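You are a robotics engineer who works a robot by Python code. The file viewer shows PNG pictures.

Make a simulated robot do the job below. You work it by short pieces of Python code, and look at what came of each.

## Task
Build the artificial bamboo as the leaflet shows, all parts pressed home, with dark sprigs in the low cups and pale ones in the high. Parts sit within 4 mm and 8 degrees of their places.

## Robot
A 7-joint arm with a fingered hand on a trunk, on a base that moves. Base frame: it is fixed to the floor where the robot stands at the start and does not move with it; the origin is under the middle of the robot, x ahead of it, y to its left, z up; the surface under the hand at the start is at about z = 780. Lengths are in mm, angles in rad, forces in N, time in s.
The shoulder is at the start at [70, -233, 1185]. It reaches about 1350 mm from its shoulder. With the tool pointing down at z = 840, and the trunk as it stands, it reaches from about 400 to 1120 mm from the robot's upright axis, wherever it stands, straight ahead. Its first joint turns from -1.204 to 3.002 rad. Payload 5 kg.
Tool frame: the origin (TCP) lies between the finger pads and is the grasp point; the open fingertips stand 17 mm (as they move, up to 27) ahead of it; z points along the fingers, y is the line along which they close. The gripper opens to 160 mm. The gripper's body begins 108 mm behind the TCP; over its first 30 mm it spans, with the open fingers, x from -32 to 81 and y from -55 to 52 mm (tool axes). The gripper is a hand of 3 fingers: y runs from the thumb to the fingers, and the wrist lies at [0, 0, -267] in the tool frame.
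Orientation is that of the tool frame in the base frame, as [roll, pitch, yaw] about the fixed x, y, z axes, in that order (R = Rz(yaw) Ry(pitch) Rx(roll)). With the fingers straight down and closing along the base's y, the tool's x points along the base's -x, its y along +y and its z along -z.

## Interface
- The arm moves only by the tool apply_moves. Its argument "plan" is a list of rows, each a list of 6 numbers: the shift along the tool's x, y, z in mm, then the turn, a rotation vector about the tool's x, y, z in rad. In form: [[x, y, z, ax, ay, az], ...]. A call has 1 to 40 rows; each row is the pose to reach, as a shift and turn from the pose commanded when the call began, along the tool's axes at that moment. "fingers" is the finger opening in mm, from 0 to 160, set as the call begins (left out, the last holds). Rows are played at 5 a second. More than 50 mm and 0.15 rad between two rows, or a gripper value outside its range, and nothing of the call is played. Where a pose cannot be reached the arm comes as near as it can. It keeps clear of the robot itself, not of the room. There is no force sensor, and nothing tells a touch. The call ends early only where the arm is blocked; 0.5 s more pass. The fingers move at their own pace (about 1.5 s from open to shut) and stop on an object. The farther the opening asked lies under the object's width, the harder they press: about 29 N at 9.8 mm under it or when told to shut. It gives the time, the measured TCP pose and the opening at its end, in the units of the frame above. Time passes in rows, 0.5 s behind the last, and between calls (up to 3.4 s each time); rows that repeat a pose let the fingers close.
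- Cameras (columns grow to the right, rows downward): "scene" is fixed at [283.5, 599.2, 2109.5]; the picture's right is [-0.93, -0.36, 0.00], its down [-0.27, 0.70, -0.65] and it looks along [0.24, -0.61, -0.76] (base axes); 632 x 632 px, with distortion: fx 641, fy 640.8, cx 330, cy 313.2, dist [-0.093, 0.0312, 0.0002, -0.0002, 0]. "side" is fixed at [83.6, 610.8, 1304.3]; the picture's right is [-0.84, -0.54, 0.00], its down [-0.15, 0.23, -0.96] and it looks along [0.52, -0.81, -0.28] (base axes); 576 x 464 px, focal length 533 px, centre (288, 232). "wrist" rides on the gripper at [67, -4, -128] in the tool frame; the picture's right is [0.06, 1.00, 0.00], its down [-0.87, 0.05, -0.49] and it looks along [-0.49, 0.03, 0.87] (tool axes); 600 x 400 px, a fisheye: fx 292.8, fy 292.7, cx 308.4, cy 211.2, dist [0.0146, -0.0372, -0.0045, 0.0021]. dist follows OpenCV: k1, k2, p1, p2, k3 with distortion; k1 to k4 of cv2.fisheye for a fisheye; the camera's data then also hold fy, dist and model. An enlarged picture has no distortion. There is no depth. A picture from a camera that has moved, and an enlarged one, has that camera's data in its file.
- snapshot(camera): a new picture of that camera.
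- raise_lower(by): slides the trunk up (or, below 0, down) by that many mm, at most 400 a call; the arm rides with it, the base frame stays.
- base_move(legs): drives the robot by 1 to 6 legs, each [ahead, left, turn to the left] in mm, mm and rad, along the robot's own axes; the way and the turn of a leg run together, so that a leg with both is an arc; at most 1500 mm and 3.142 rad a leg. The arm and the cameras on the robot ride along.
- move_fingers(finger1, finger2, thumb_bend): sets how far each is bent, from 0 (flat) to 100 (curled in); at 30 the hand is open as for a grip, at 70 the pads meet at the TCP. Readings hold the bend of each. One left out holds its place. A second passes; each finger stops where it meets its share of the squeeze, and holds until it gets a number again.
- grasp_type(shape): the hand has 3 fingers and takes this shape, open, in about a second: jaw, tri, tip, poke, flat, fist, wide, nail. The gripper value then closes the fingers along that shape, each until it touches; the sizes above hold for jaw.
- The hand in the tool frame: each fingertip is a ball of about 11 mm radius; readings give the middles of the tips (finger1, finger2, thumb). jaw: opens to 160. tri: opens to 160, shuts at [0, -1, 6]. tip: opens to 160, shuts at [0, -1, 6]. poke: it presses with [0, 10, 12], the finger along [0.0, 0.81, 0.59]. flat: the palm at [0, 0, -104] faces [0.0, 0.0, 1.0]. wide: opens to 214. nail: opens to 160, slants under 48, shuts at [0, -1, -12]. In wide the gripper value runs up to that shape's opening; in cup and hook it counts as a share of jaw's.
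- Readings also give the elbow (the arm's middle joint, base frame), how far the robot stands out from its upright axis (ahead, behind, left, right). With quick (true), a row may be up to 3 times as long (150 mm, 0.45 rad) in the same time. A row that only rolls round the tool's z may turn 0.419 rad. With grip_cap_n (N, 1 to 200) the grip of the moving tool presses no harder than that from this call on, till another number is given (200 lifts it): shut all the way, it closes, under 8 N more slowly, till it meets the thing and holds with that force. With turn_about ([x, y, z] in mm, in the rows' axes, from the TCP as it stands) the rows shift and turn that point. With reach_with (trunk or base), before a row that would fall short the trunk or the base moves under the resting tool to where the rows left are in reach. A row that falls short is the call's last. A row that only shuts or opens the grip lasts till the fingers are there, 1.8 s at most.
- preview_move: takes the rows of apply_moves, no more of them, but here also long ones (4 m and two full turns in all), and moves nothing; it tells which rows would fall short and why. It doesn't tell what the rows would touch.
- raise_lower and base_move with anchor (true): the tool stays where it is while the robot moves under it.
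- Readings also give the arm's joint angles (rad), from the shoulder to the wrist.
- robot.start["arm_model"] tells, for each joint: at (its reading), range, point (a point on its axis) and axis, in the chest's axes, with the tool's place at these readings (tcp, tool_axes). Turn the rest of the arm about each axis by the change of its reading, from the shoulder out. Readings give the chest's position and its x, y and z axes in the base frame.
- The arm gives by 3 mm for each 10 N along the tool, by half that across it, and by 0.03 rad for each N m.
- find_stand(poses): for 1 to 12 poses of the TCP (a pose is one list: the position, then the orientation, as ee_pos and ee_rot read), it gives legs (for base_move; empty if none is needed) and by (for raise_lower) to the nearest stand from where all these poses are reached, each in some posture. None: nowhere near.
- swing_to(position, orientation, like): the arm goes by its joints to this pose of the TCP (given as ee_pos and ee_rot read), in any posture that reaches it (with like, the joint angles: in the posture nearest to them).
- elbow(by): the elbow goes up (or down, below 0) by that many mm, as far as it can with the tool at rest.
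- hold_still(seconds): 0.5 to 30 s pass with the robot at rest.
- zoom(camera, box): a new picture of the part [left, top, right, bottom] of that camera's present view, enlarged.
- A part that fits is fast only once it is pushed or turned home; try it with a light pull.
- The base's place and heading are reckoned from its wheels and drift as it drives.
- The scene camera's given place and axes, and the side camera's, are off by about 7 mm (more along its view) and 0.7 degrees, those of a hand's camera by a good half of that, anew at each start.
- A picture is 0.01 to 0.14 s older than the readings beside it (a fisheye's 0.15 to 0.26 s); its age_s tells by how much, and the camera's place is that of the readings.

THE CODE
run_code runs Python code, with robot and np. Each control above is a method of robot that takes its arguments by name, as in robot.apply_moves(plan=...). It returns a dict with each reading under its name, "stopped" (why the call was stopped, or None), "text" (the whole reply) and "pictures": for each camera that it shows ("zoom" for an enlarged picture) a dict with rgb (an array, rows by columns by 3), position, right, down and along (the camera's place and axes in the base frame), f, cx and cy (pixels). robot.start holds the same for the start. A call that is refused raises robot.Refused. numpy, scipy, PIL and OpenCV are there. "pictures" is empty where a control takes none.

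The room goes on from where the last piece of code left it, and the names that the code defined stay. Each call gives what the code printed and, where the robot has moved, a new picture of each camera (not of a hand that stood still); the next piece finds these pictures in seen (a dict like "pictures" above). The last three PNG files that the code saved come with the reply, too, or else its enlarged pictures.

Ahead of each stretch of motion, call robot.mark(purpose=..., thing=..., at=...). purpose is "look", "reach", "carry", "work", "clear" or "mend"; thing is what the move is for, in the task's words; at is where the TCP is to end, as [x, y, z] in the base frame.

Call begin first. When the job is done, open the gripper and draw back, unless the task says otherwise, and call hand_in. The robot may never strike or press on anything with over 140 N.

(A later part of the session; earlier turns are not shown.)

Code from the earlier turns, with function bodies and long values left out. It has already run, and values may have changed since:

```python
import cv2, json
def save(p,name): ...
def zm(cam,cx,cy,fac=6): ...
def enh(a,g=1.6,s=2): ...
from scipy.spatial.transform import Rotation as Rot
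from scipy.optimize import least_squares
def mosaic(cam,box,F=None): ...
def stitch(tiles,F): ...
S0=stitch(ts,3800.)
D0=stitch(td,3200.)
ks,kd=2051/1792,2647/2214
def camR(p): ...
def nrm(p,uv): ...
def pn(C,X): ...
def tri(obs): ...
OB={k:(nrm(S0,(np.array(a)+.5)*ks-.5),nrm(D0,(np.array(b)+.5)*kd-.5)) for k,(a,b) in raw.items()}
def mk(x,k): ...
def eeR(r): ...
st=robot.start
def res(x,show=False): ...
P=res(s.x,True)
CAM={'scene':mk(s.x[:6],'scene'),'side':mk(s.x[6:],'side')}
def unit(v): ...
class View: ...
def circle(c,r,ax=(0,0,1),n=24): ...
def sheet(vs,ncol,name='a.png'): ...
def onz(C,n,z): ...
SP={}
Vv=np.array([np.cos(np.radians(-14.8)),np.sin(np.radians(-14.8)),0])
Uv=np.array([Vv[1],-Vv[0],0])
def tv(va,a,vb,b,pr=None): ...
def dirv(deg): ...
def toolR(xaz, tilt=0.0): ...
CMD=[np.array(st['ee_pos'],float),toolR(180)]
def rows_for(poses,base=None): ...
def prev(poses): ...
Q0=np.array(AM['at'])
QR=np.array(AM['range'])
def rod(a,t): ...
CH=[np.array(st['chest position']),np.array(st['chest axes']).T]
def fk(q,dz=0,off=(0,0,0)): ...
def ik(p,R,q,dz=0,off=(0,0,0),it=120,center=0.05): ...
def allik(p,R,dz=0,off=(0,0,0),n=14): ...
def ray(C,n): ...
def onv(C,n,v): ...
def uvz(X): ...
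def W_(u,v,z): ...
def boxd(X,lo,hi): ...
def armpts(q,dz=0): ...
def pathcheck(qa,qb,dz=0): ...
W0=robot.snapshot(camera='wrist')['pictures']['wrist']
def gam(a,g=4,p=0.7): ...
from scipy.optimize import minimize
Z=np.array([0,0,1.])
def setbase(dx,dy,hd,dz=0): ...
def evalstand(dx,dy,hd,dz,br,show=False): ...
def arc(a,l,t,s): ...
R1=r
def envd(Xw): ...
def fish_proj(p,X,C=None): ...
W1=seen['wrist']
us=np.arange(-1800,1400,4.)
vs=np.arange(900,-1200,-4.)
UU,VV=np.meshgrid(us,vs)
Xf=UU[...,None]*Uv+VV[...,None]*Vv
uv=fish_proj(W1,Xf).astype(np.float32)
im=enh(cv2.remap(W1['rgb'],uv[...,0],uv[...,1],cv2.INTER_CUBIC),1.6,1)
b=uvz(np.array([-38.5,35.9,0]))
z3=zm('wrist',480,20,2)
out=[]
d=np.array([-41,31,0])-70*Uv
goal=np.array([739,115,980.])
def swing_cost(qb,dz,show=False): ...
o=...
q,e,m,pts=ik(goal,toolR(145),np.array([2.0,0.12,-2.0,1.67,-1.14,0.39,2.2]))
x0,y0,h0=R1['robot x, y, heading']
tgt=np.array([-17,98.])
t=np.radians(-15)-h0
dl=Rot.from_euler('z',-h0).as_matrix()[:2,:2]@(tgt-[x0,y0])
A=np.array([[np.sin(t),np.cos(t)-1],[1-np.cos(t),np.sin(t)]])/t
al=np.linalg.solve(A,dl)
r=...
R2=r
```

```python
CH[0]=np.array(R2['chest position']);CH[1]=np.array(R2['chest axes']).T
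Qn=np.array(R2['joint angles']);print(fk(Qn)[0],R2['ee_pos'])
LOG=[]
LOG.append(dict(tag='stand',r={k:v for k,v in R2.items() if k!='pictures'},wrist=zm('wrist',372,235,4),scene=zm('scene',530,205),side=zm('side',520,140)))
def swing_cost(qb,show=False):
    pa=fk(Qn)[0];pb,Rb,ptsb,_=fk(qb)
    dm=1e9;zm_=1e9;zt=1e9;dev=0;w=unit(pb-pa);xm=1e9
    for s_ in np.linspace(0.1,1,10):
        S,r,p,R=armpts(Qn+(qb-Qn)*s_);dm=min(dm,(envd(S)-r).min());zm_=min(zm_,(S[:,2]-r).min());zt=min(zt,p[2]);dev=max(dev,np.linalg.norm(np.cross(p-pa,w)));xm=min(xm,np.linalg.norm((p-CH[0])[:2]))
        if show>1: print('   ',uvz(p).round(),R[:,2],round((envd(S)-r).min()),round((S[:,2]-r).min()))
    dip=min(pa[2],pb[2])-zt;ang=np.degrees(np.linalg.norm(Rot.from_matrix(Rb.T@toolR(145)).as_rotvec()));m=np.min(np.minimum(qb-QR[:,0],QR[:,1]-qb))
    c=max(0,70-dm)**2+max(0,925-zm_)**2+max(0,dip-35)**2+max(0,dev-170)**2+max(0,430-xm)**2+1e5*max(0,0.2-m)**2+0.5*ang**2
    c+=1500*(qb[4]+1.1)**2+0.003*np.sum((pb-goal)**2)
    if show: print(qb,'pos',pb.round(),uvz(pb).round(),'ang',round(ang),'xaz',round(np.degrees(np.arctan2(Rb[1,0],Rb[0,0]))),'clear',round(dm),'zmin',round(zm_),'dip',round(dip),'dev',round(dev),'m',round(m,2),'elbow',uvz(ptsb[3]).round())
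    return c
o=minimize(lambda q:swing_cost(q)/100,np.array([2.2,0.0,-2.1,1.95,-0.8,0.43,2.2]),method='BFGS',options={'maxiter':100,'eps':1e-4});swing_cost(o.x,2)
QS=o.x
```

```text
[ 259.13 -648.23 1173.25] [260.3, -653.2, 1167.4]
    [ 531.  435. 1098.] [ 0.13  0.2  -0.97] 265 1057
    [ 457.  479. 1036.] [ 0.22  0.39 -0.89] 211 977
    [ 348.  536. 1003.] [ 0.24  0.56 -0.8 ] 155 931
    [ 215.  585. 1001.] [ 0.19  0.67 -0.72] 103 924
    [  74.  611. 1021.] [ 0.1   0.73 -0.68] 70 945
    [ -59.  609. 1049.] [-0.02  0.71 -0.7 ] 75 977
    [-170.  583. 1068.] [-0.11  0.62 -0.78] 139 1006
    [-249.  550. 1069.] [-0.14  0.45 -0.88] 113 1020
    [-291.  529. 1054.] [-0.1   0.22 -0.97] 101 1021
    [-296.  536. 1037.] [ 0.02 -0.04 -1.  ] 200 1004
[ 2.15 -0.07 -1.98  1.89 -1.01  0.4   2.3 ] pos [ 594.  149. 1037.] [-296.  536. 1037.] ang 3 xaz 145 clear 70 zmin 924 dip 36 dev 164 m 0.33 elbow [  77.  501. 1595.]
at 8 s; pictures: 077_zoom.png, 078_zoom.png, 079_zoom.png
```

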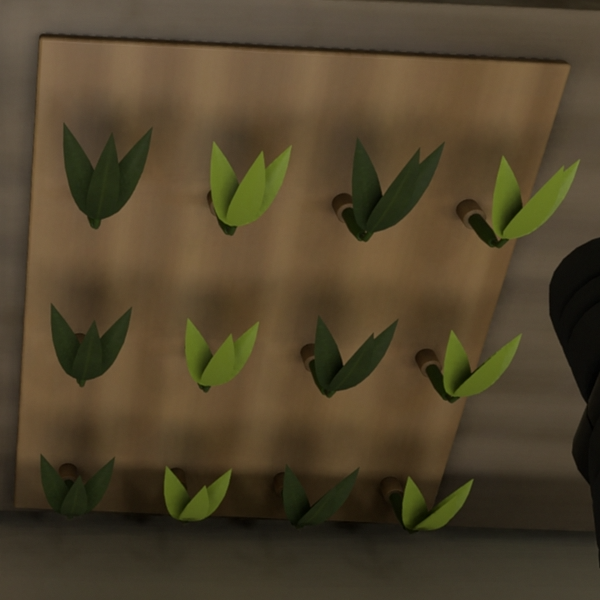

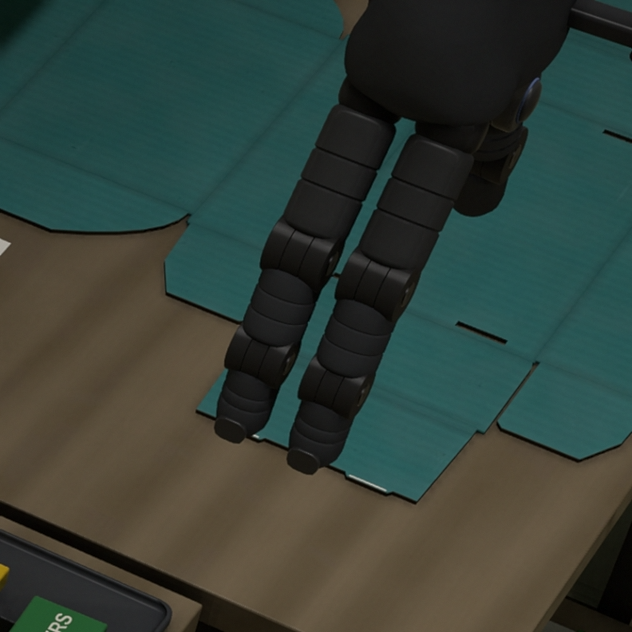

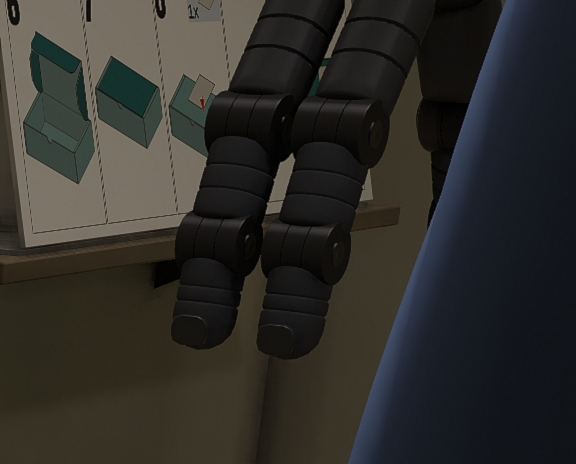

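```python
from scipy.spatial.transform import Slerp
LAST={}
def strip(r): return {k:v for k,v in r.items() if k not in('pictures','text')}
def quiet(): save(np.zeros((8,8,3),np.uint8),'q.png')
def report(r):
    LAST['r']=r
    dp=np.array(r['ee_pos'])-CMD[0];dr=Rot.from_matrix(eeR(r)@CMD[1].T).as_rotvec()*1000
    print('t',r['t'],'pos',r['ee_pos'],'-cmd',dp.round(1),'mrad',dr.round(0),'gap',r['finger_gap'],'q',np.array(r['joint angles']),'elbow',uvz(np.array(r['elbow'])).round(),'chest z',r['chest position'][2],'' if r['stopped'] is None else 'STOPPED '+str(r['stopped']))
    return r
def curve(way,rad=30,vmax=45,acc=12,vend=4,v0=6,wmax=0.13):
    # way: [(p,R),...] from CMD; corners rounded; speed ramps
    pts=[CMD[0]]+[np.asarray(w[0],float) for w in way];Rs=[CMD[1]]+[w[1] for w in way]
    rads=rad if hasattr(rad,'__len__') else [rad]*len(pts)
    n=len(pts);L=[np.linalg.norm(pts[i+1]-pts[i]) for i in range(n-1)];S=np.r_[0,np.cumsum(np.maximum(L,1e-3))]
    ss=np.linspace(0,S[-1],1500);Pp=np.stack([np.interp(ss,S,[p[k] for p in pts]) for k in range(3)],1)
    for i in range(1,n-1):
        d=min(rads[i-1],L[i-1]*(0.5 if i>1 else 0.9),L[i]*(0.5 if i<n-2 else 0.9))
        if d<0.5: continue
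        m=np.abs(ss-S[i])<d;t=((ss[m]-S[i]+d)/(2*d))[:,None]
        a=pts[i]+unit(pts[i-1]-pts[i])*d;b=pts[i]+unit(pts[i+1]-pts[i])*d
        Pp[m]=(1-t)**2*a+2*t*(1-t)*pts[i]+t**2*b
    RR=Slerp(S,Rot.from_matrix(Rs))(np.clip(ss,0,S[-1]))
    dp=np.linalg.norm(np.diff(Pp,axis=0),axis=1);da=(RR[1:]*RR[:-1].inv()).magnitude()
    ds=np.maximum(np.maximum(dp,da*vmax/wmax),1e-9);s=np.r_[0,np.cumsum(ds)]
    T=np.diff(Pp,axis=0)/ds[:,None];kap=np.r_[0,np.linalg.norm(np.diff(T,axis=0),axis=1)/ds[1:],0]
    v=np.minimum(vmax,np.maximum(12,np.sqrt(acc*1.3/np.maximum(kap,1e-9))));v[0]=v0;v[-1]=vend
    for i in range(1,len(v)): v[i]=min(v[i],np.sqrt(v[i-1]**2+2*acc*ds[i-1]))
    for i in range(len(v)-2,-1,-1): v[i]=min(v[i],np.sqrt(v[i+1]**2+2*acc*0.6*ds[i]))
    tt=np.r_[0,np.cumsum(2*ds/(v[1:]+v[:-1]))];N=max(1,int(np.ceil(tt[-1])))
    idx=np.clip(np.searchsorted(tt,np.linspace(0,tt[-1],N+1)[1:]),0,len(ss)-1);idx[-1]=len(ss)-1
    return [(Pp[i],RR[i].as_matrix()) for i in idx]
def play(poses,check=False,**kw):
    rows=rows_for(poses)
    if check:
        pv=robot.preview_move(plan=rows)
        if 'would fall short' in pv and 'row' in str(pv['would fall short']): raise Exception(pv['text'])
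    r=robot.apply_moves(plan=rows,**kw)
    CMD[0],CMD[1]=np.array(poses[-1][0],float),poses[-1][1]
    report(r)
    if r['stopped'] is not None: print(r['text']);raise Exception('stopped')
    return r
pS=fk(QS)[0].round();RS=toolR(145)
robot.mark(purpose='reach',thing='brown stem',at=[739,115,900])
r=robot.swing_to(position=[float(x) for x in pS],orientation=[float(x) for x in Rot.from_matrix(RS).as_euler('xyz')],like=[float(x) for x in QS])
CMD[0],CMD[1]=pS,RS;report(r)
LOG.append(dict(tag='swing',r=strip(r),cmd=(CMD[0].copy(),CMD[1].copy()),full=robot.snapshot(camera='wrist')['pictures']['wrist']))
if r['stopped'] is None:
    r=play(curve([([739,115,975],RS),([739,115,950],RS)],rad=25),check=True,fingers=45);print(r['fingertips'],r['bend'])
```

```text
t 19.4 pos [592.9, 148.9, 1036.7] -cmd [-1.1 -0.1 -0.3] mrad [4. 7. 4.] gap 159.9 q [ 2.13 -0.03 -1.97  1.9  -0.99  0.4   2.28] elbow [  93.  509. 1590.] chest z 1305.3 
t 21.5 pos [739.0, 115.2, 950.4] -cmd [0.  0.2 0.4] mrad [-2.  0. -1.] gap 47.8 q [ 1.99 -0.1  -2.15  1.57 -0.96  0.42  2.02] elbow [  63.  542. 1516.] chest z 1305.3 
[[14.7, 33.3, 5.7], [-14.6, 32.9, 6.1], [0.0, -36.4, 4.5]] [59.0, 59.0, 57.0]
at 21 s; pictures: scene, wrist, side
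```

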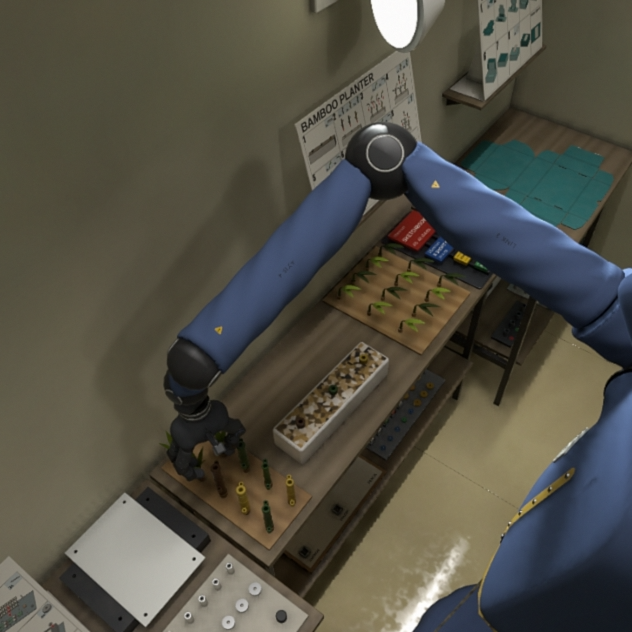

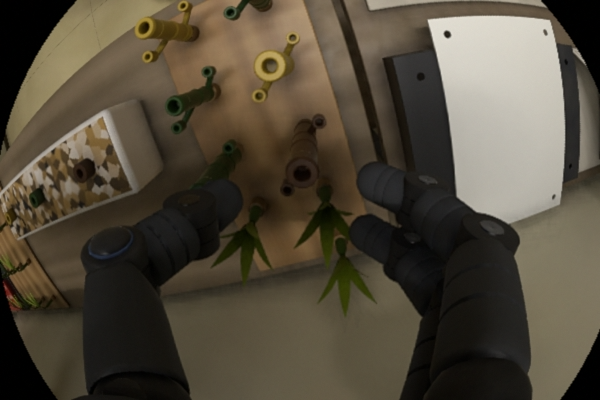

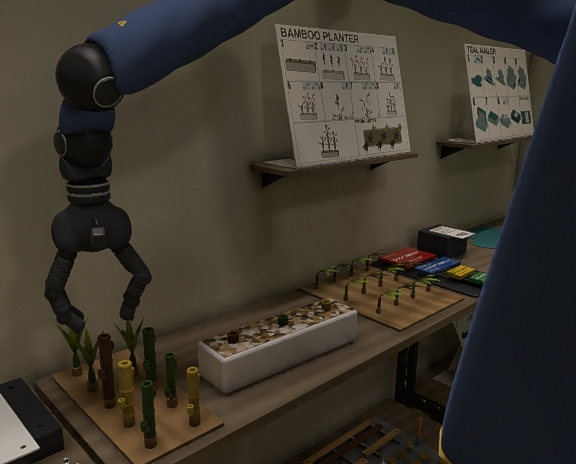

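```python
def grab(cam,X,fac=6):
    # enlarged picture centred on the world point X
    if cam=='wrist':
        C=wristC(LAST['r']);uv=fish_proj(W0,np.asarray(X,float)[None],C)[0]
    else:
        n=pn(CAM[cam],X);p=robot.start['pictures'][cam]
        if cam=='scene':
            r2=n@n;n=n*(1+p['dist'][0]*r2+p['dist'][1]*r2*r2)
        uv=n*p['f']+[p['cx'],p['cy']]
    return zm(cam,uv[0],uv[1],fac)
wp=seen['wrist'];r=LAST['r'];Rt=eeR(r)
WM0=(Rt.T@(wp['position']-r['ee_pos']),Rt.T@camR(wp));print(WM0)
print(eeR(st).T@(W0['position']-st['ee_pos']),eeR(st).T@camR(W0))
WM=[WM0[0].copy(),WM0[1].copy()]
def wristC(r,M=None):
    M=M or WM;R=eeR(r);return (np.array(r['ee_pos'])+R@M[0],R@M[1])
L=dict(tag='preB',r=strip(r),cmd=(CMD[0].copy(),CMD[1].copy()),full=wp)
L['wrist']=stitch([zm('wrist',x,y,4) for x in (170,280) for y in (60,165)],1200.)
L['side']=grab('side',[739,115,985],4);L['scene']=grab('scene',[739,115,950],6)
LOG.append(L)
print(L['wrist']['rgb'].shape)
save(gam(L['wrist']['rgb'],1.8,.8),'a.png')
sheet([View(L['side'],CAM['side'],[739,115,985],220,170,3.5,gain=3).ticks(),View(L['scene'],CAM['scene'],[739,115,950],170,170,3.5,gain=3).ticks()],2,'b.png')
```

```text
(array([  67.44,   -4.35, -127.46]), array([[ 0.06, -0.87, -0.49],
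       [ 1.  ,  0.05,  0.03],
       [ 0.  , -0.49,  0.87]]))
[  67.09   -4.43 -128.11] [[ 0.06 -0.87 -0.49]
 [ 1.    0.06  0.03]
 [ 0.   -0.49  0.87]]
(1692, 1693, 3)
at 21 s; pictures: a.png, b.png
```

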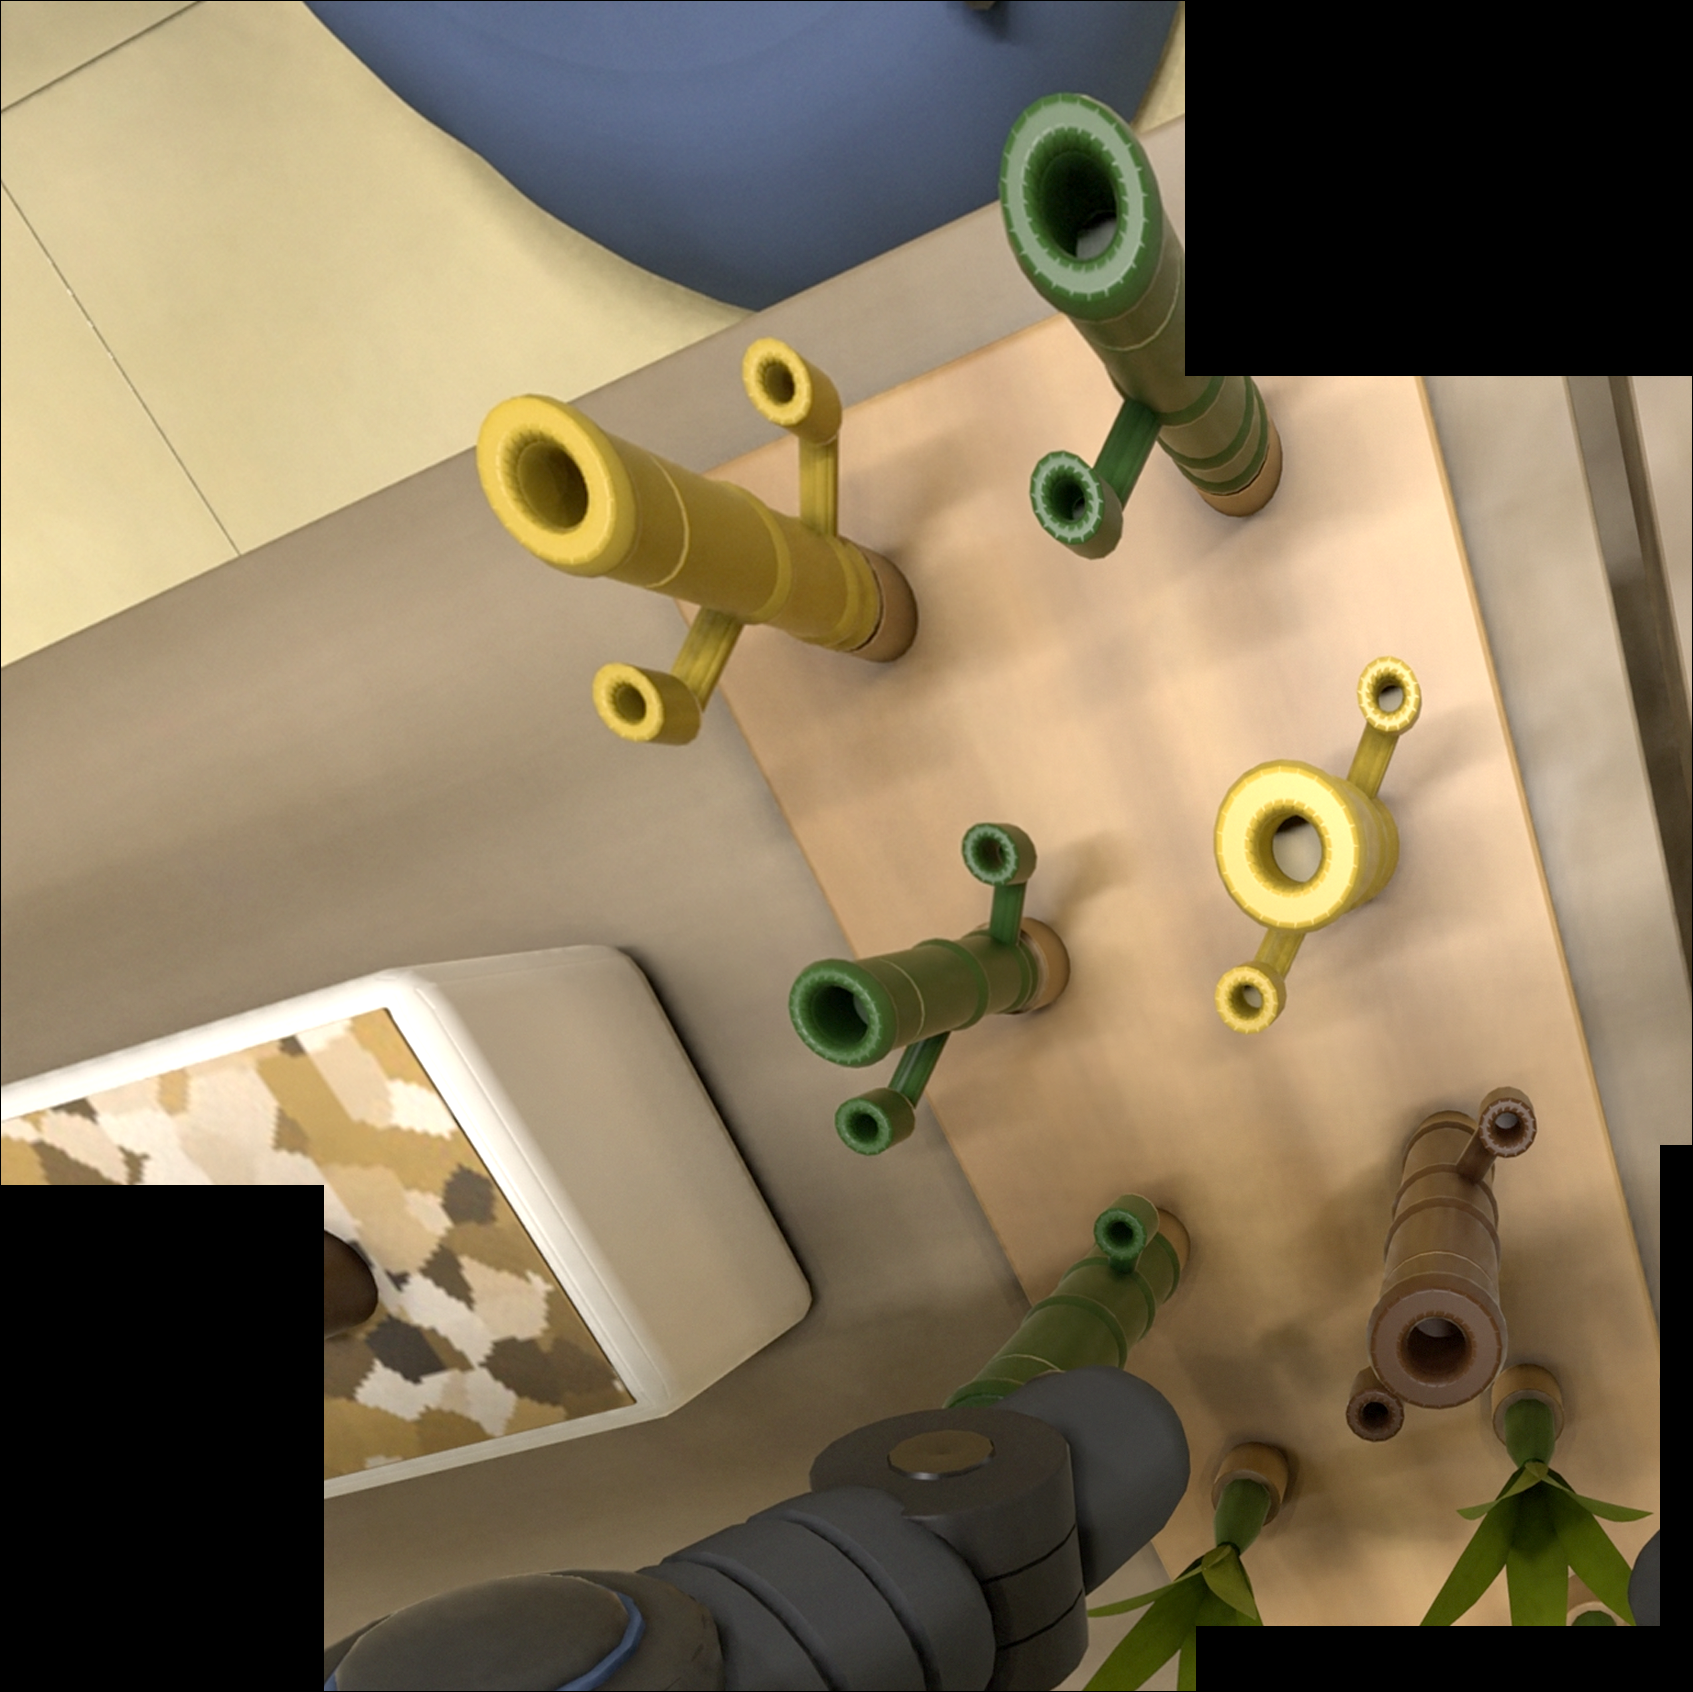

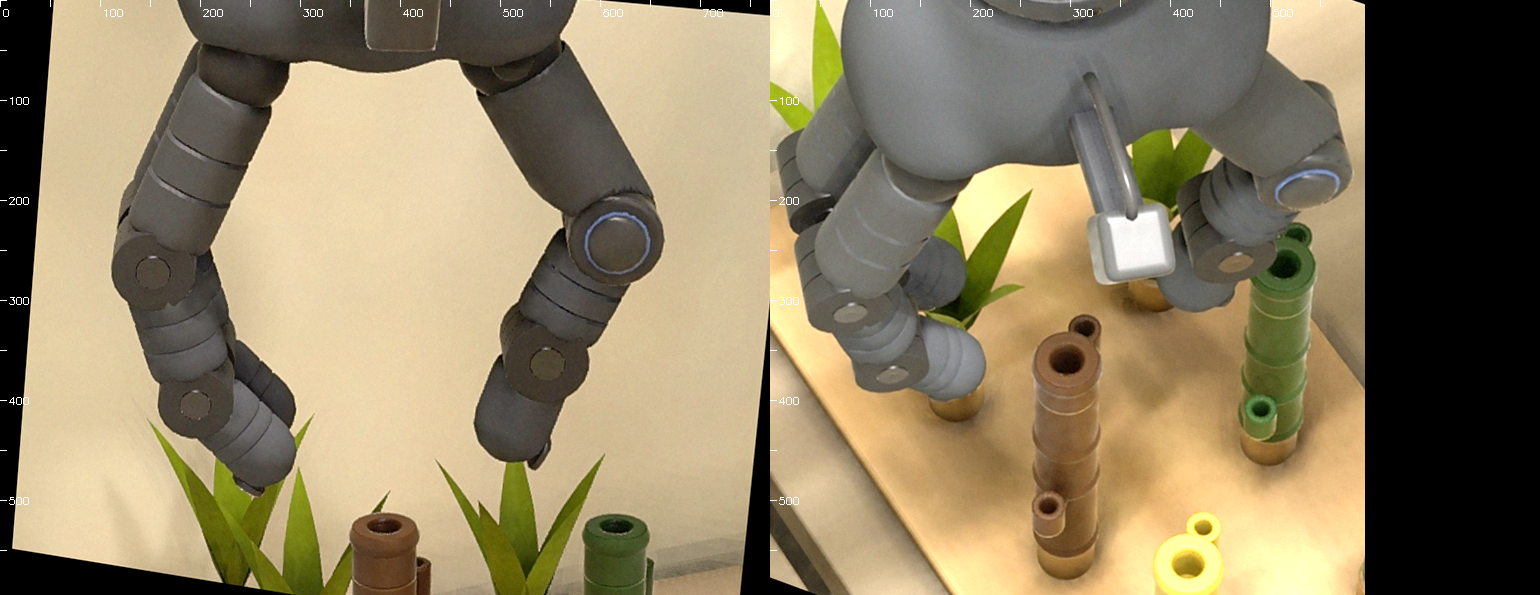

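```python
# observations: (camera key, point name, normalised coords, sigma in rad)
OBS=[]
for k,(a,b) in OB.items():
    if k in('f1','f2'): continue
    sg=1.0 if k[0] in 'sBYG' and k[:2] not in('sb','sh') else 1.6
    OBS+= [('scene',k,a,sg/3800),('side',k,b,sg/3200)]
for k,uv in {'B1h':(361,1528),'Y1h':(490,1641),'G1h':(490,1411),'G2h':(618,1738),'G3h':(616,1518),'Y2h':(740,1602)}.items():
    OBS.append(('scene',k,nrm(S0,(np.array(uv)+.5)*ks-.5),1.2/3800));P[k]=P[k[:2]]+dirv(-60)*24-Z*14
STOP={'stand':LOG[0]['r'],'swing':LOG[1]['r'],'preB':LOG[2]['r']}
for k,uv in {'G2':(1079,196),'G2h':(1068,496),'Y2':(541,479),'Y2l':(777,381),'Y2h':(628,702),'G3':(837,1012),'G3l':(990,853),'G3h':(865,1124),'Y1':(1287,845),'Y1l':(1389,694),'Y1h':(1248,997),'B1':(1436,1347),'B1l':(1508,1124),'B1h':(1375,1414),'G1l':(1119,1232),'p2':(388,1007),'p1':(637,1402)}.items():
    OBS.append(('preB',k,nrm(LOG[2]['wrist'],uv),1.5/1200))
wz=LOG[0]['wrist']
for k,uv in {'sb3':(40,37),'sb2':(570,64),'t00L':(580,159),'t00R':(502,156)}.items(): OBS.append(('stand',k,nrm(wz,uv),1.2/wz['f']))
X=SP['00']+[-25,5,35];va,vb=View(S0,CAM['scene'],X,110,90,7),View(D0,CAM['side'],X,110,90,7)
for k,a,b in (('t00L',(547,390),(1277-770,267)),('t00R',(659,212),(1426-770,186))):
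    OBS+=[('scene',k,va.n(a),1/3800),('side',k,vb.n(b),1/3200)];P[k]=tv(va,a,vb,b)
PLANES=[['sockB','sockG','sockY'],['p1','p2','p3','p4'],['sb1','sb2','sb3','tb1','tb2'],['L1','L2'],['L3','L4'],['shelf_fl','shelf_bl']]
HOBS=[]  # (cam, stop, point in tool frame, n, sigma)
def BA(show=1):
    global CAM,WM,P,STOPC
    names=sorted({o[1] for o in OBS});stops=sorted({o[0] for o in OBS}-{'scene','side'});ix={k:i for i,k in enumerate(names)}
    x0=np.r_[np.zeros(18+6*len(stops)),np.array([P[k] for k in names]).ravel()]
    groups={c:[o for o in OBS if o[0]==c] for c in ['scene','side']+stops}
    G={c:(np.array([ix[o[1]] for o in g]),np.array([o[2] for o in g]),np.array([o[3] for o in g])) for c,g in groups.items()}
    def unpack(x):
        C={'scene':mk(x[:6],'scene'),'side':mk(x[6:12],'side')};M=(WM0[0]+x[12:15],Rot.from_rotvec(x[15:18]).as_matrix()@WM0[1])
        for i,s in enumerate(stops):
            d=x[18+6*i:24+6*i];R=Rot.from_rotvec(d[3:]).as_matrix()@eeR(STOP[s]);C[s]=(np.array(STOP[s]['ee_pos'])+d[:3]+R@M[0],R@M[1])
        return C,M,x[18+6*len(stops):].reshape(-1,3)
    def res(x):
        C,M,X=unpack(x);r=[((pn(C[c],X[i])-n)/s[:,None]).ravel() for c,(i,n,s) in G.items()]
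        for g in PLANES: z=X[[ix[k] for k in g],2];r.append((z-z.mean())/0.4)
        for c,s,l,n,sg in HOBS: r.append((pn(C[c],np.array(STOP[s]['ee_pos'])+eeR(STOP[s])@l)-n)/sg)
        r+=[x[0:3]/8,x[3:6]/0.012,x[6:9]/8,x[9:12]/0.012,x[12:15]/2.5,x[15:18]/0.005,x[18:18+6*len(stops)]/np.tile([.4]*3+[.002]*3,len(stops))]
        return np.concatenate(r)
    xs=np.ones(len(x0));xs[:18+6*len(stops)]=np.tile([1]*3+[.002]*3,3+len(stops))
    s=least_squares(res,x0,x_scale=xs,loss='soft_l1',f_scale=1.5)
    C,M,X=unpack(s.x);CAM={k:C[k] for k in('scene','side')};WM=list(M);STOPC=C
    for k in names: P[k]=X[ix[k]]
    if show:
        print('cost',s.cost,'n',len(s.fun));print('scene',s.x[:3],s.x[3:6]*57.3,'side',s.x[6:9],s.x[9:12]*57.3,'wrist',s.x[12:15],s.x[15:18]*57.3)
        for i,k in enumerate(stops): print(k,s.x[18+6*i:21+6*i],s.x[21+6*i:24+6*i]*1000)
        for c,k,n,sg in OBS:
            e=(pn(C[c],P[k])-n)/sg
            if np.abs(e).max()>2.2: print('  big',c,k,e)
BA()
for k in ['sockB','sockG','sockY','B1','B1l','B1h','Y1','Y1l','Y1h','G1','G1l','G2','G2l','G2h','G3','G3l','G3h','Y2','Y2l','Y2h','sb2','tb2']: print(k,P[k])
r=LAST['r'];print(np.array(r['ee_pos'])+np.array(r['fingertips'])@eeR(r).T)
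quiet()
```

```text
cost 17.85343280699884 n 270
scene [-4.09 -4.21 -3.67] [ 0.09 -0.45  0.58] side [-0.37 -8.57 -0.02] [-0.55  0.31 -0.26] wrist [ 0.75  1.9  -0.34] [ 0.24  0.17 -0.11]
preB [0.07 0.04 0.11] [ 0.18 -0.15 -0.13]
stand [-0.05 -0.01 -0.1 ] [-0.85  0.66  0.37]
  big scene G3 [-0.19  2.26]
sockB [629.53 -75.74 871.19]
sockG [ 594.87 -185.46  871.05]
sockY [ 559.7  -294.79  871.06]
B1 [734.74 114.92 916.97]
B1l [722.49 135.65 869.68]
B1h [745.07  96.17 900.  ]
Y1 [670.69 131.08 896.86]
Y1l [659.09 151.6  849.14]
Y1h [683.23 110.96 874.93]
G1 [716.14  41.59 903.17]
G1l [704.08  61.75 855.59]
G2 [607.13 147.44 892.56]
G2l [594.23 168.56 846.27]
G2h [619.52 126.67 869.42]
G3 [652.27  57.75 882.72]
G3l [640.25  78.   835.42]
G3h [664.67  36.57 858.8 ]
Y2 [588.33  73.59 884.87]
Y2l [576.31  94.01 837.13]
Y2h [600.85  52.72 861.19]
sb2 [ 443.52 -418.41  788.92]
tb2 [553.1   45.55 788.89]
[[746.08 150.89 944.63]
 [769.84 133.74 944.26]
 [718.1   85.39 945.96]]
at 21 s; pictures: q.png
```

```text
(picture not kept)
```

```python
def ball(v,c,r,col=(255,0,255)):
    v.dots(circle(c,r,np.asarray(c)-v.C[0],20),col,0.8).dots(c,col,1.2)
def tipsW(r): return np.array(r['ee_pos'])+np.array(r['fingertips'])@eeR(r).T
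L=LOG[2];r=L['r'];T=tipsW(r);c0=T.mean(0)*.5+.5*T[2]*0+.5*np.array(r['ee_pos'])
L['wrist2']=zm('wrist',300,205,2.6)
vs=[View(L['side'],CAM['side'],c0,110,80,5,gain=3),View(L['scene'],CAM['scene'],c0,110,80,5,gain=3),View(L['wrist2'],wristC(r),c0,110,80,5,gain=3,up=eeR(r)[:,0])]
for v in vs:
    for t in T: ball(v,t,10.5)
    v.circ(P['B1'],5,(0,255,255));v.ticks()
sheet(vs,3);VS=vs
```

```text
at 21 s; pictures: a.png
```

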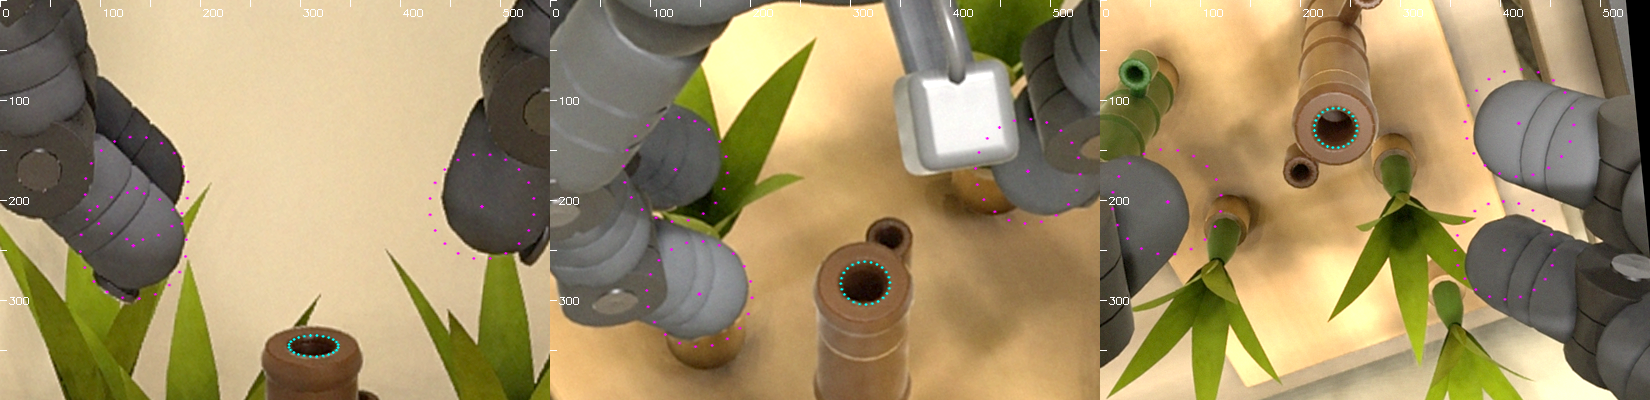

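```python
def rec(tag,**pics):
    L=dict(tag=tag,r=strip(LAST['r']),cmd=(CMD[0].copy(),CMD[1].copy()),**pics);LOG.append(L);LG[tag]=L;return L
LG={l['tag']:l for l in LOG}
def hold(n=1,**kw): return play([(CMD[0].copy(),CMD[1])]*n,**kw)
Rg=toolR(145);g=P['B1']-Z*4.5-Rg[:,1]*2
robot.mark(purpose='reach',thing='brown stem',at=[float(x) for x in g])
play(curve([(g+Z*20,Rg),(g,Rg)],rad=12,vmax=20))
r=hold(1,fingers=0,grip_cap_n=25);print(r['fingertips'],r['bend'])
L=rec('gripB',wrist=grab('wrist',P['B1']-Z*10,4),side=grab('side',P['B1']-Z*55,5),scene=grab('scene',P['B1']-Z*40))
c0=P['B1']-Z*50
vs=[View(L['side'],CAM['side'],c0,90,160,4,gain=3),View(L['scene'],CAM['scene'],c0,90,160,4,gain=3),View(L['wrist'],wristC(r),P['B1']-Z*10,70,80,8,gain=3,up=eeR(r)[:,0])]
for v in vs: v.circ(P['B1'],5,(0,255,255)).circ(P['B1l'],3,(0,255,255)).ticks()
sheet(vs,3)
```

```text
t 22.8 pos [732.3, 113.8, 912.9] -cmd [-1.3  0.5  0.4] mrad [-2. -1. -1.] gap 43.0 q [ 1.95 -0.1  -2.17  1.57 -0.93  0.37  2.03] elbow [  59.  550. 1493.] chest z 1305.6 
t 24.5 pos [732.4, 113.8, 912.8] -cmd [-1.2  0.5  0.3] mrad [-2. -1. -1.] gap 7.4 q [ 1.95 -0.1  -2.17  1.57 -0.93  0.37  2.03] elbow [  59.  550. 1493.] chest z 1305.6 
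[[14.8, 14.6, 5.1], [-15.1, 13.7, 5.1], [0.3, -12.9, 4.3]] [68.0, 69.0, 69.0]
at 24 s; pictures: scene, wrist, side, a.png
```

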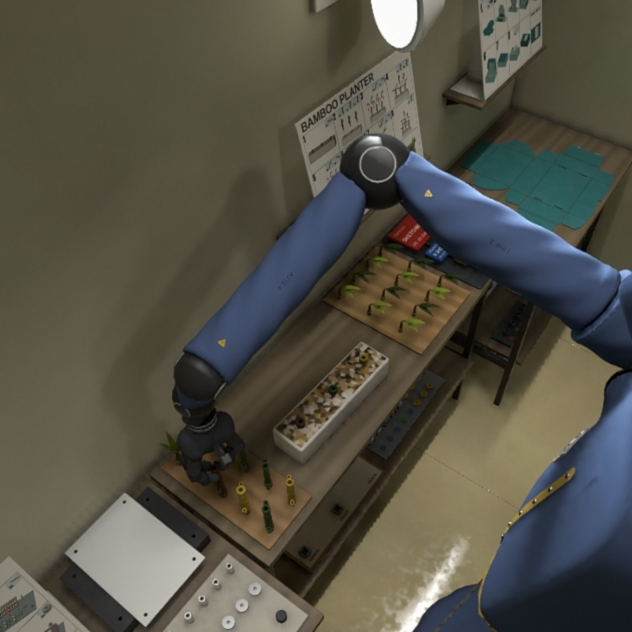

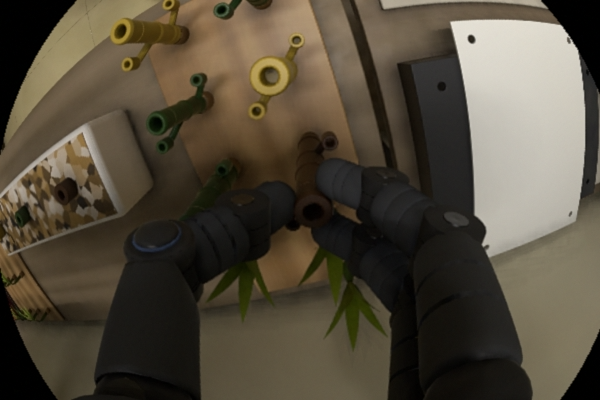

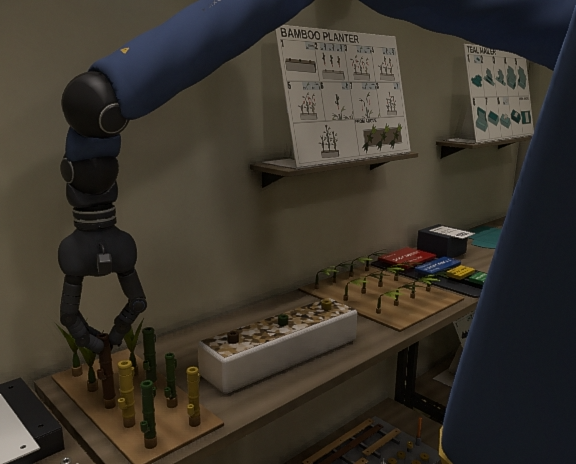

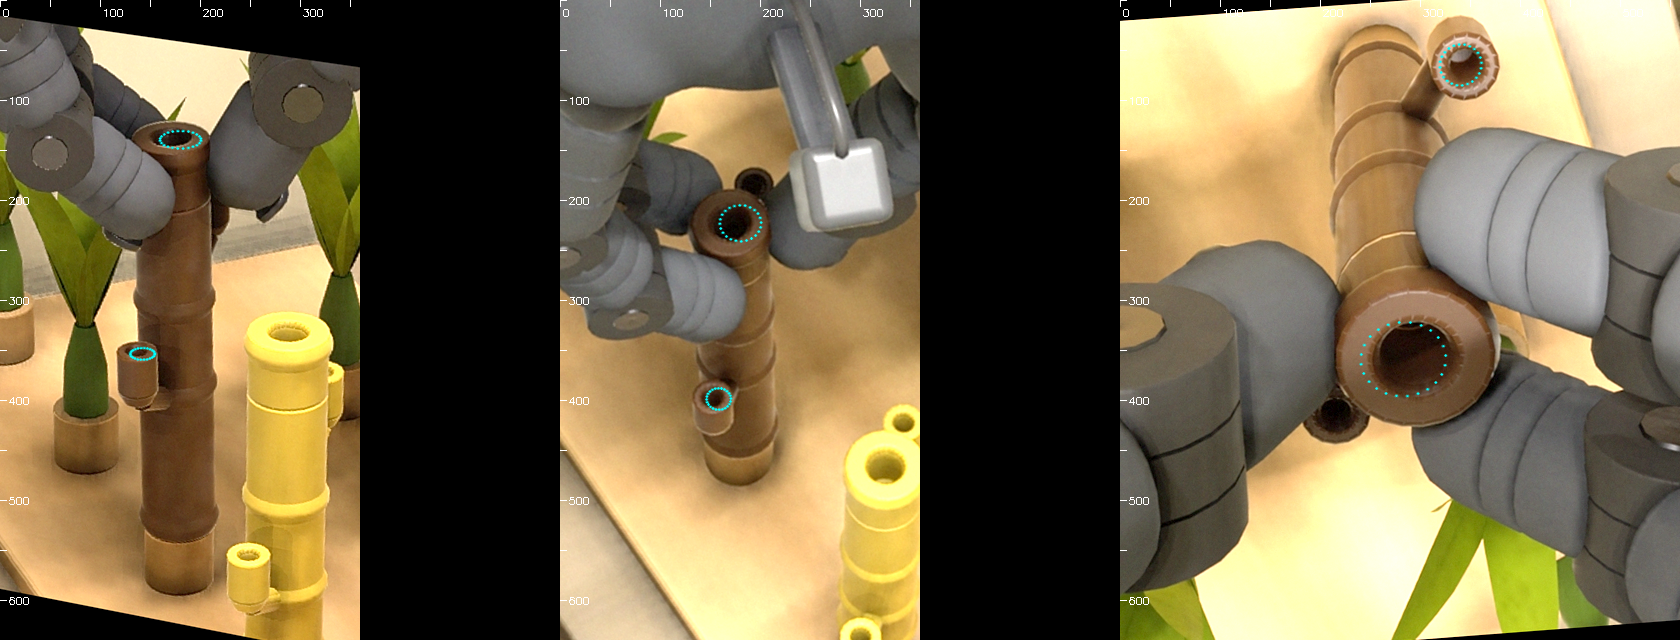

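```python
Rp=toolR(142);h=P['sockB']+Z*129-Rp[:,1]*3
robot.mark(purpose='carry',thing='brown stem',at=[float(x) for x in h-Z*19])
c=CMD[0].copy()
r=play(curve([(c+Z*25,CMD[1]),(c+Z*145,CMD[1]),(np.r_[h[:2],c[2]+145],Rp),(h,Rp)],rad=[0,50,45],v0=4),check=True)
def look3(tag,Xs,Xw=None,wf=4):
    return rec(tag,wrist=grab('wrist',Xs if Xw is None else Xw,wf),side=grab('side',Xs),scene=grab('scene',Xs))
L=look3('hovB',P['sockB']+Z*55,P['sockB']+Z*90,3.3)
c0=P['sockB']+Z*65
vs=[View(L['side'],CAM['side'],c0,60,170,5,gain=3),View(L['scene'],CAM['scene'],c0,60,170,5,gain=3),View(L['wrist'],wristC(r),P['sockB']+Z*90,90,110,7,gain=3,up=eeR(r)[:,0])]
for v in vs: v.circ(P['sockB'],5,(0,255,255)).ticks()
save(np.hstack([np.pad(v.img,((0,850-v.H),(0,0),(0,0))) for v in vs]),'a.png');VS=vs
```

```text
t 28.0 pos [626.2, -78.6, 998.5] -cmd [-1.5 -0.5 -1.7] mrad [-3.  4.  3.] gap 7.4 q [ 2.13  0.27 -2.18  1.98 -0.97  0.32  2.04] elbow [ 266.  504. 1577.] chest z 1303.4
at 28 s; pictures: scene, wrist, side, a.png
```

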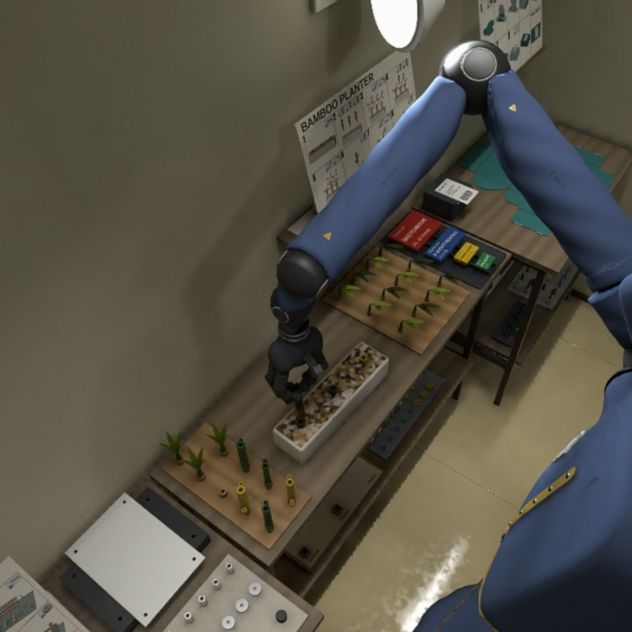

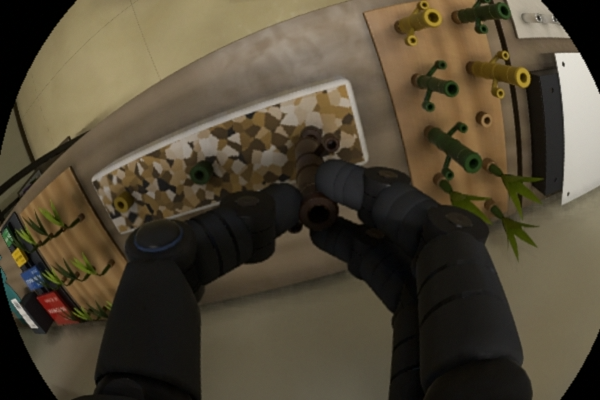

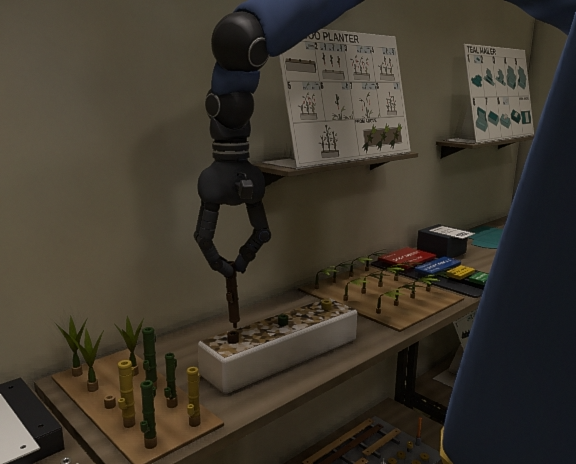

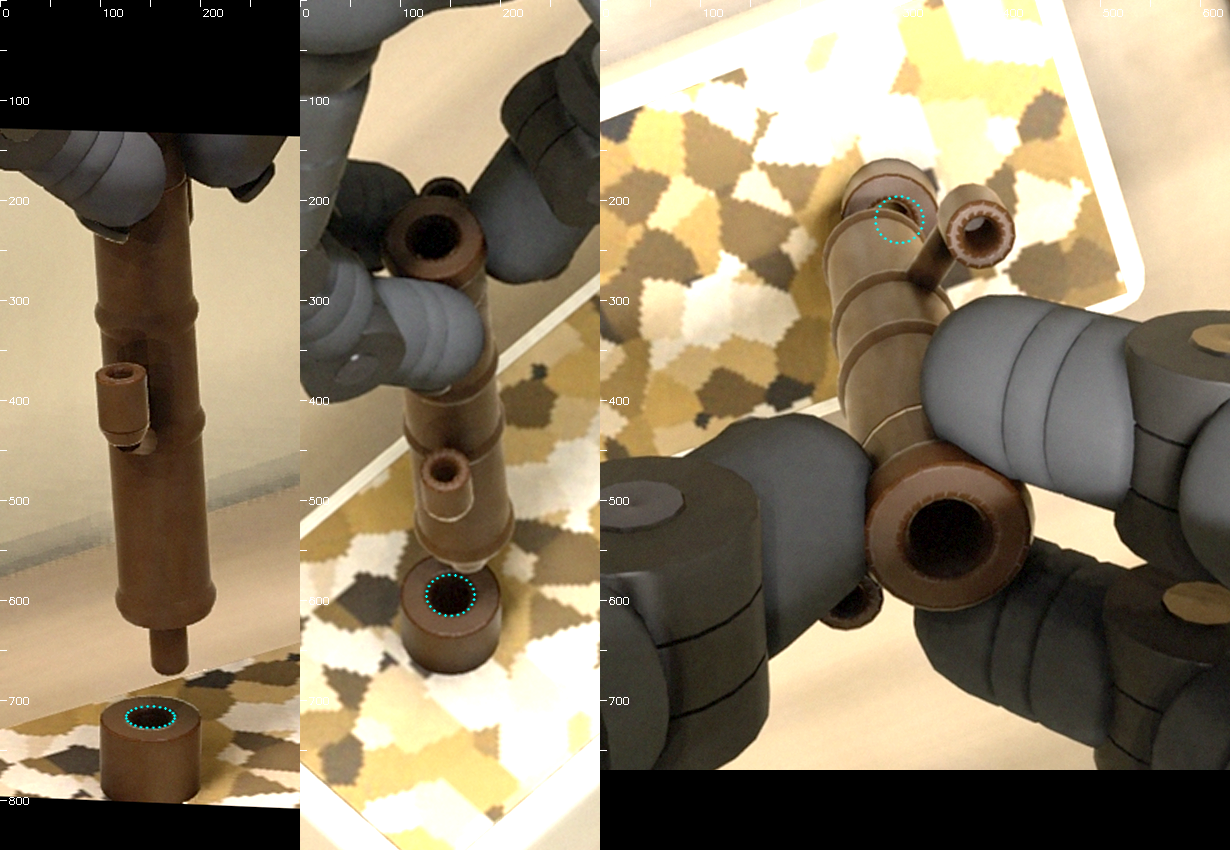

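```python
def show(vs,name='a.png'):
    global VS,VO
    VS=vs;H=max(v.H for v in vs);VO=np.r_[0,np.cumsum([v.W for v in vs])]
    im=np.ascontiguousarray(np.hstack([np.pad(v.img,((0,H-v.H),(0,0),(0,0))) for v in vs]))
    for x in range(0,im.shape[1],50):
        cv2.line(im,(x,0),(x,5),(255,255,255))
        if x%100==0: cv2.putText(im,str(x),(x+2,15),0,0.35,(255,255,255))
    for y in range(50,H,50):
        cv2.line(im,(0,y),(5,y),(255,255,255))
        if y%100==0: cv2.putText(im,str(y),(7,y+4),0,0.35,(255,255,255))
    for x in VO[1:-1]: cv2.line(im,(int(x),0),(int(x),H),(0,0,0))
    save(im,name)
def pk(x,y):
    i=int(np.searchsorted(VO,x,side='right')-1);v=VS[i];return (v.C,v.n((x-VO[i],y)),v)
def tri2(*xy):
    o=[pk(*a) for a in xy];X=tri([(a[0],a[1]) for a in o])
    print('   tri',X,'res mm',[round(float(np.linalg.norm(pn(a[0],X)-a[1])*np.linalg.norm(X-a[0][0])),2) for a in o]);return X
def fitpose(picks,p,R,sp=5.,sr=0.1,extra=None):
    # picks: (model point, (C,n,view), sigma mm)
    def res(x):
        Rr=Rot.from_rotvec(x[3:]).as_matrix()@R;o=[x[:3]/sp,x[3:]/sr]
        for m,(C,n,_),sg in picks:
            X=p+x[:3]+Rr@np.asarray(m,float);o.append((pn(C,X)-n)*np.linalg.norm(X-C[0])/sg)
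        return np.concatenate(o)
    s=least_squares(res,np.zeros(6),x_scale=[1]*3+[.02]*3);x=s.x
    print('   fit res (sigma)',s.fun[6:].round(1))
    return p+x[:3],Rot.from_rotvec(x[3:]).as_matrix()@R
def Rz(deg): return Rot.from_euler('z',deg,degrees=True).as_matrix()
def descR(R): return 'yaw %.1f tilt (x,y) deg %s'%(np.degrees(np.arctan2(R[1,0],R[0,0])),np.degrees(R[:2,2]).round(1))
L=LG['hovB'];r=L['r']
L['side2']=grab('side',P['sockB']+Z*110)
show([View(L['side'],CAM['side'],P['sockB']+Z*8,36,50,10,gain=3),View(L['scene'],CAM['scene'],P['sockB']+Z*8,36,50,10,gain=3),
      View(L['side2'],CAM['side'],P['sockB']+Z*110,45,70,7,gain=3),View(L['scene'],CAM['scene'],P['sockB']+Z*100,45,70,7,gain=3)])
```

```text
at 28 s; pictures: a.png
```

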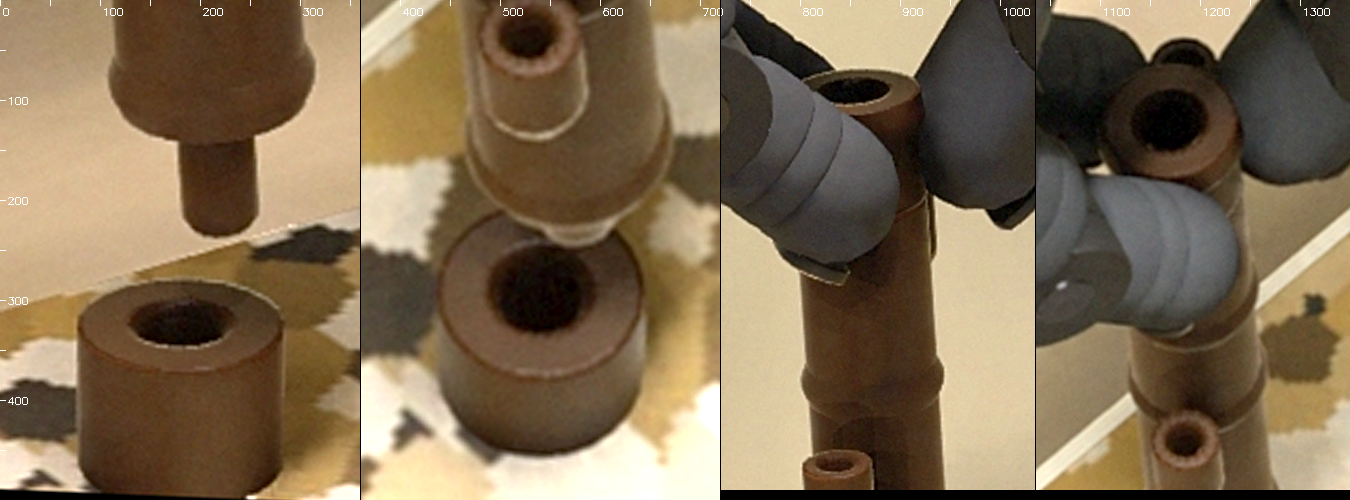

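```python
sk=tri2((181,324),(541,289));tip=tri2((221,223),(578,220.5));top=tri2((853,91),(1169,120));lo=tri2((837,464),(1186,442))
ax=unit(top-tip);e=-(lo-top);e=unit(e-ax*(e@ax));Rs=np.array([e,np.cross(ax,e),ax]).T
print(np.linalg.norm(top-tip),descR(Rs),'lowcup in part',Rs.T@(lo-top),'sock',P['sockB'])
print('planter axis',np.degrees(np.arctan2(*(P['sockY']-P['sockB'])[1::-1])),np.degrees(np.arctan2(*(P['p3']+P['p4']-P['p1']-P['p2'])[1::-1])))
print('top in tool',eeR(r).T@(top-r['ee_pos']))
```

```text
tri [629.8  -76.34 870.62] res mm [0.07, 0.07]
   tri [627.07 -79.24 881.62] res mm [0.0, 0.0]
   tri [ 631.83  -73.06 1004.67] res mm [0.01, 0.01]
   tri [619.06 -53.67 957.13] res mm [0.0, 0.0]
123.3000670714636 yaw -63.2 tilt (x,y) deg [2.2 2.9] lowcup in part [-24.36   0.   -46.96] sock [629.53 -75.74 871.19]
planter axis -107.6803500003802 -107.68275129451588
top in tool [-1.04  7.8  -6.21]
at 28 s; pictures: none, as the robot has not moved
```

```python
YAW=-62.7
def retarget(tip,Rs,tip2,R2):
    Rc=R2@Rs.T;return (np.asarray(tip2)+Rc@(CMD[0]-tip),Rc@CMD[1])
p1,R1_=retarget(tip,Rs,sk+Z*2.5,Rz(YAW))
r=play(curve([(p1+Z*3,R1_),(p1,R1_)],rad=3,vmax=8,v0=3,vend=2,wmax=0.04))
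L=rec('hovB2',side=grab('side',sk+Z*55,5),scene=grab('scene',sk+Z*55))
show([View(L['side'],CAM['side'],sk+Z*8,36,50,10,gain=3).circ(sk,5.5,(0,255,255)),View(L['scene'],CAM['scene'],sk+Z*8,36,50,10,gain=3).circ(sk,5.5,(0,255,255)),
      View(L['side'],CAM['side'],sk+Z*100,45,70,7,gain=3).circ(sk+Z*125.8,5.5,(0,255,255)),View(L['scene'],CAM['scene'],sk+Z*100,45,70,7,gain=3).circ(sk+Z*125.8,5.5,(0,255,255))])
```

```text
t 29.0 pos [627.7, -79.2, 991.3] -cmd [ 1.8  2.  -0.2] mrad [-0.  1.  2.] gap 7.4 q [ 2.12  0.32 -2.18  2.02 -0.92  0.27  2.03] elbow [ 289.  499. 1568.] chest z 1302.4
at 29 s; pictures: scene, wrist, side, a.png
```

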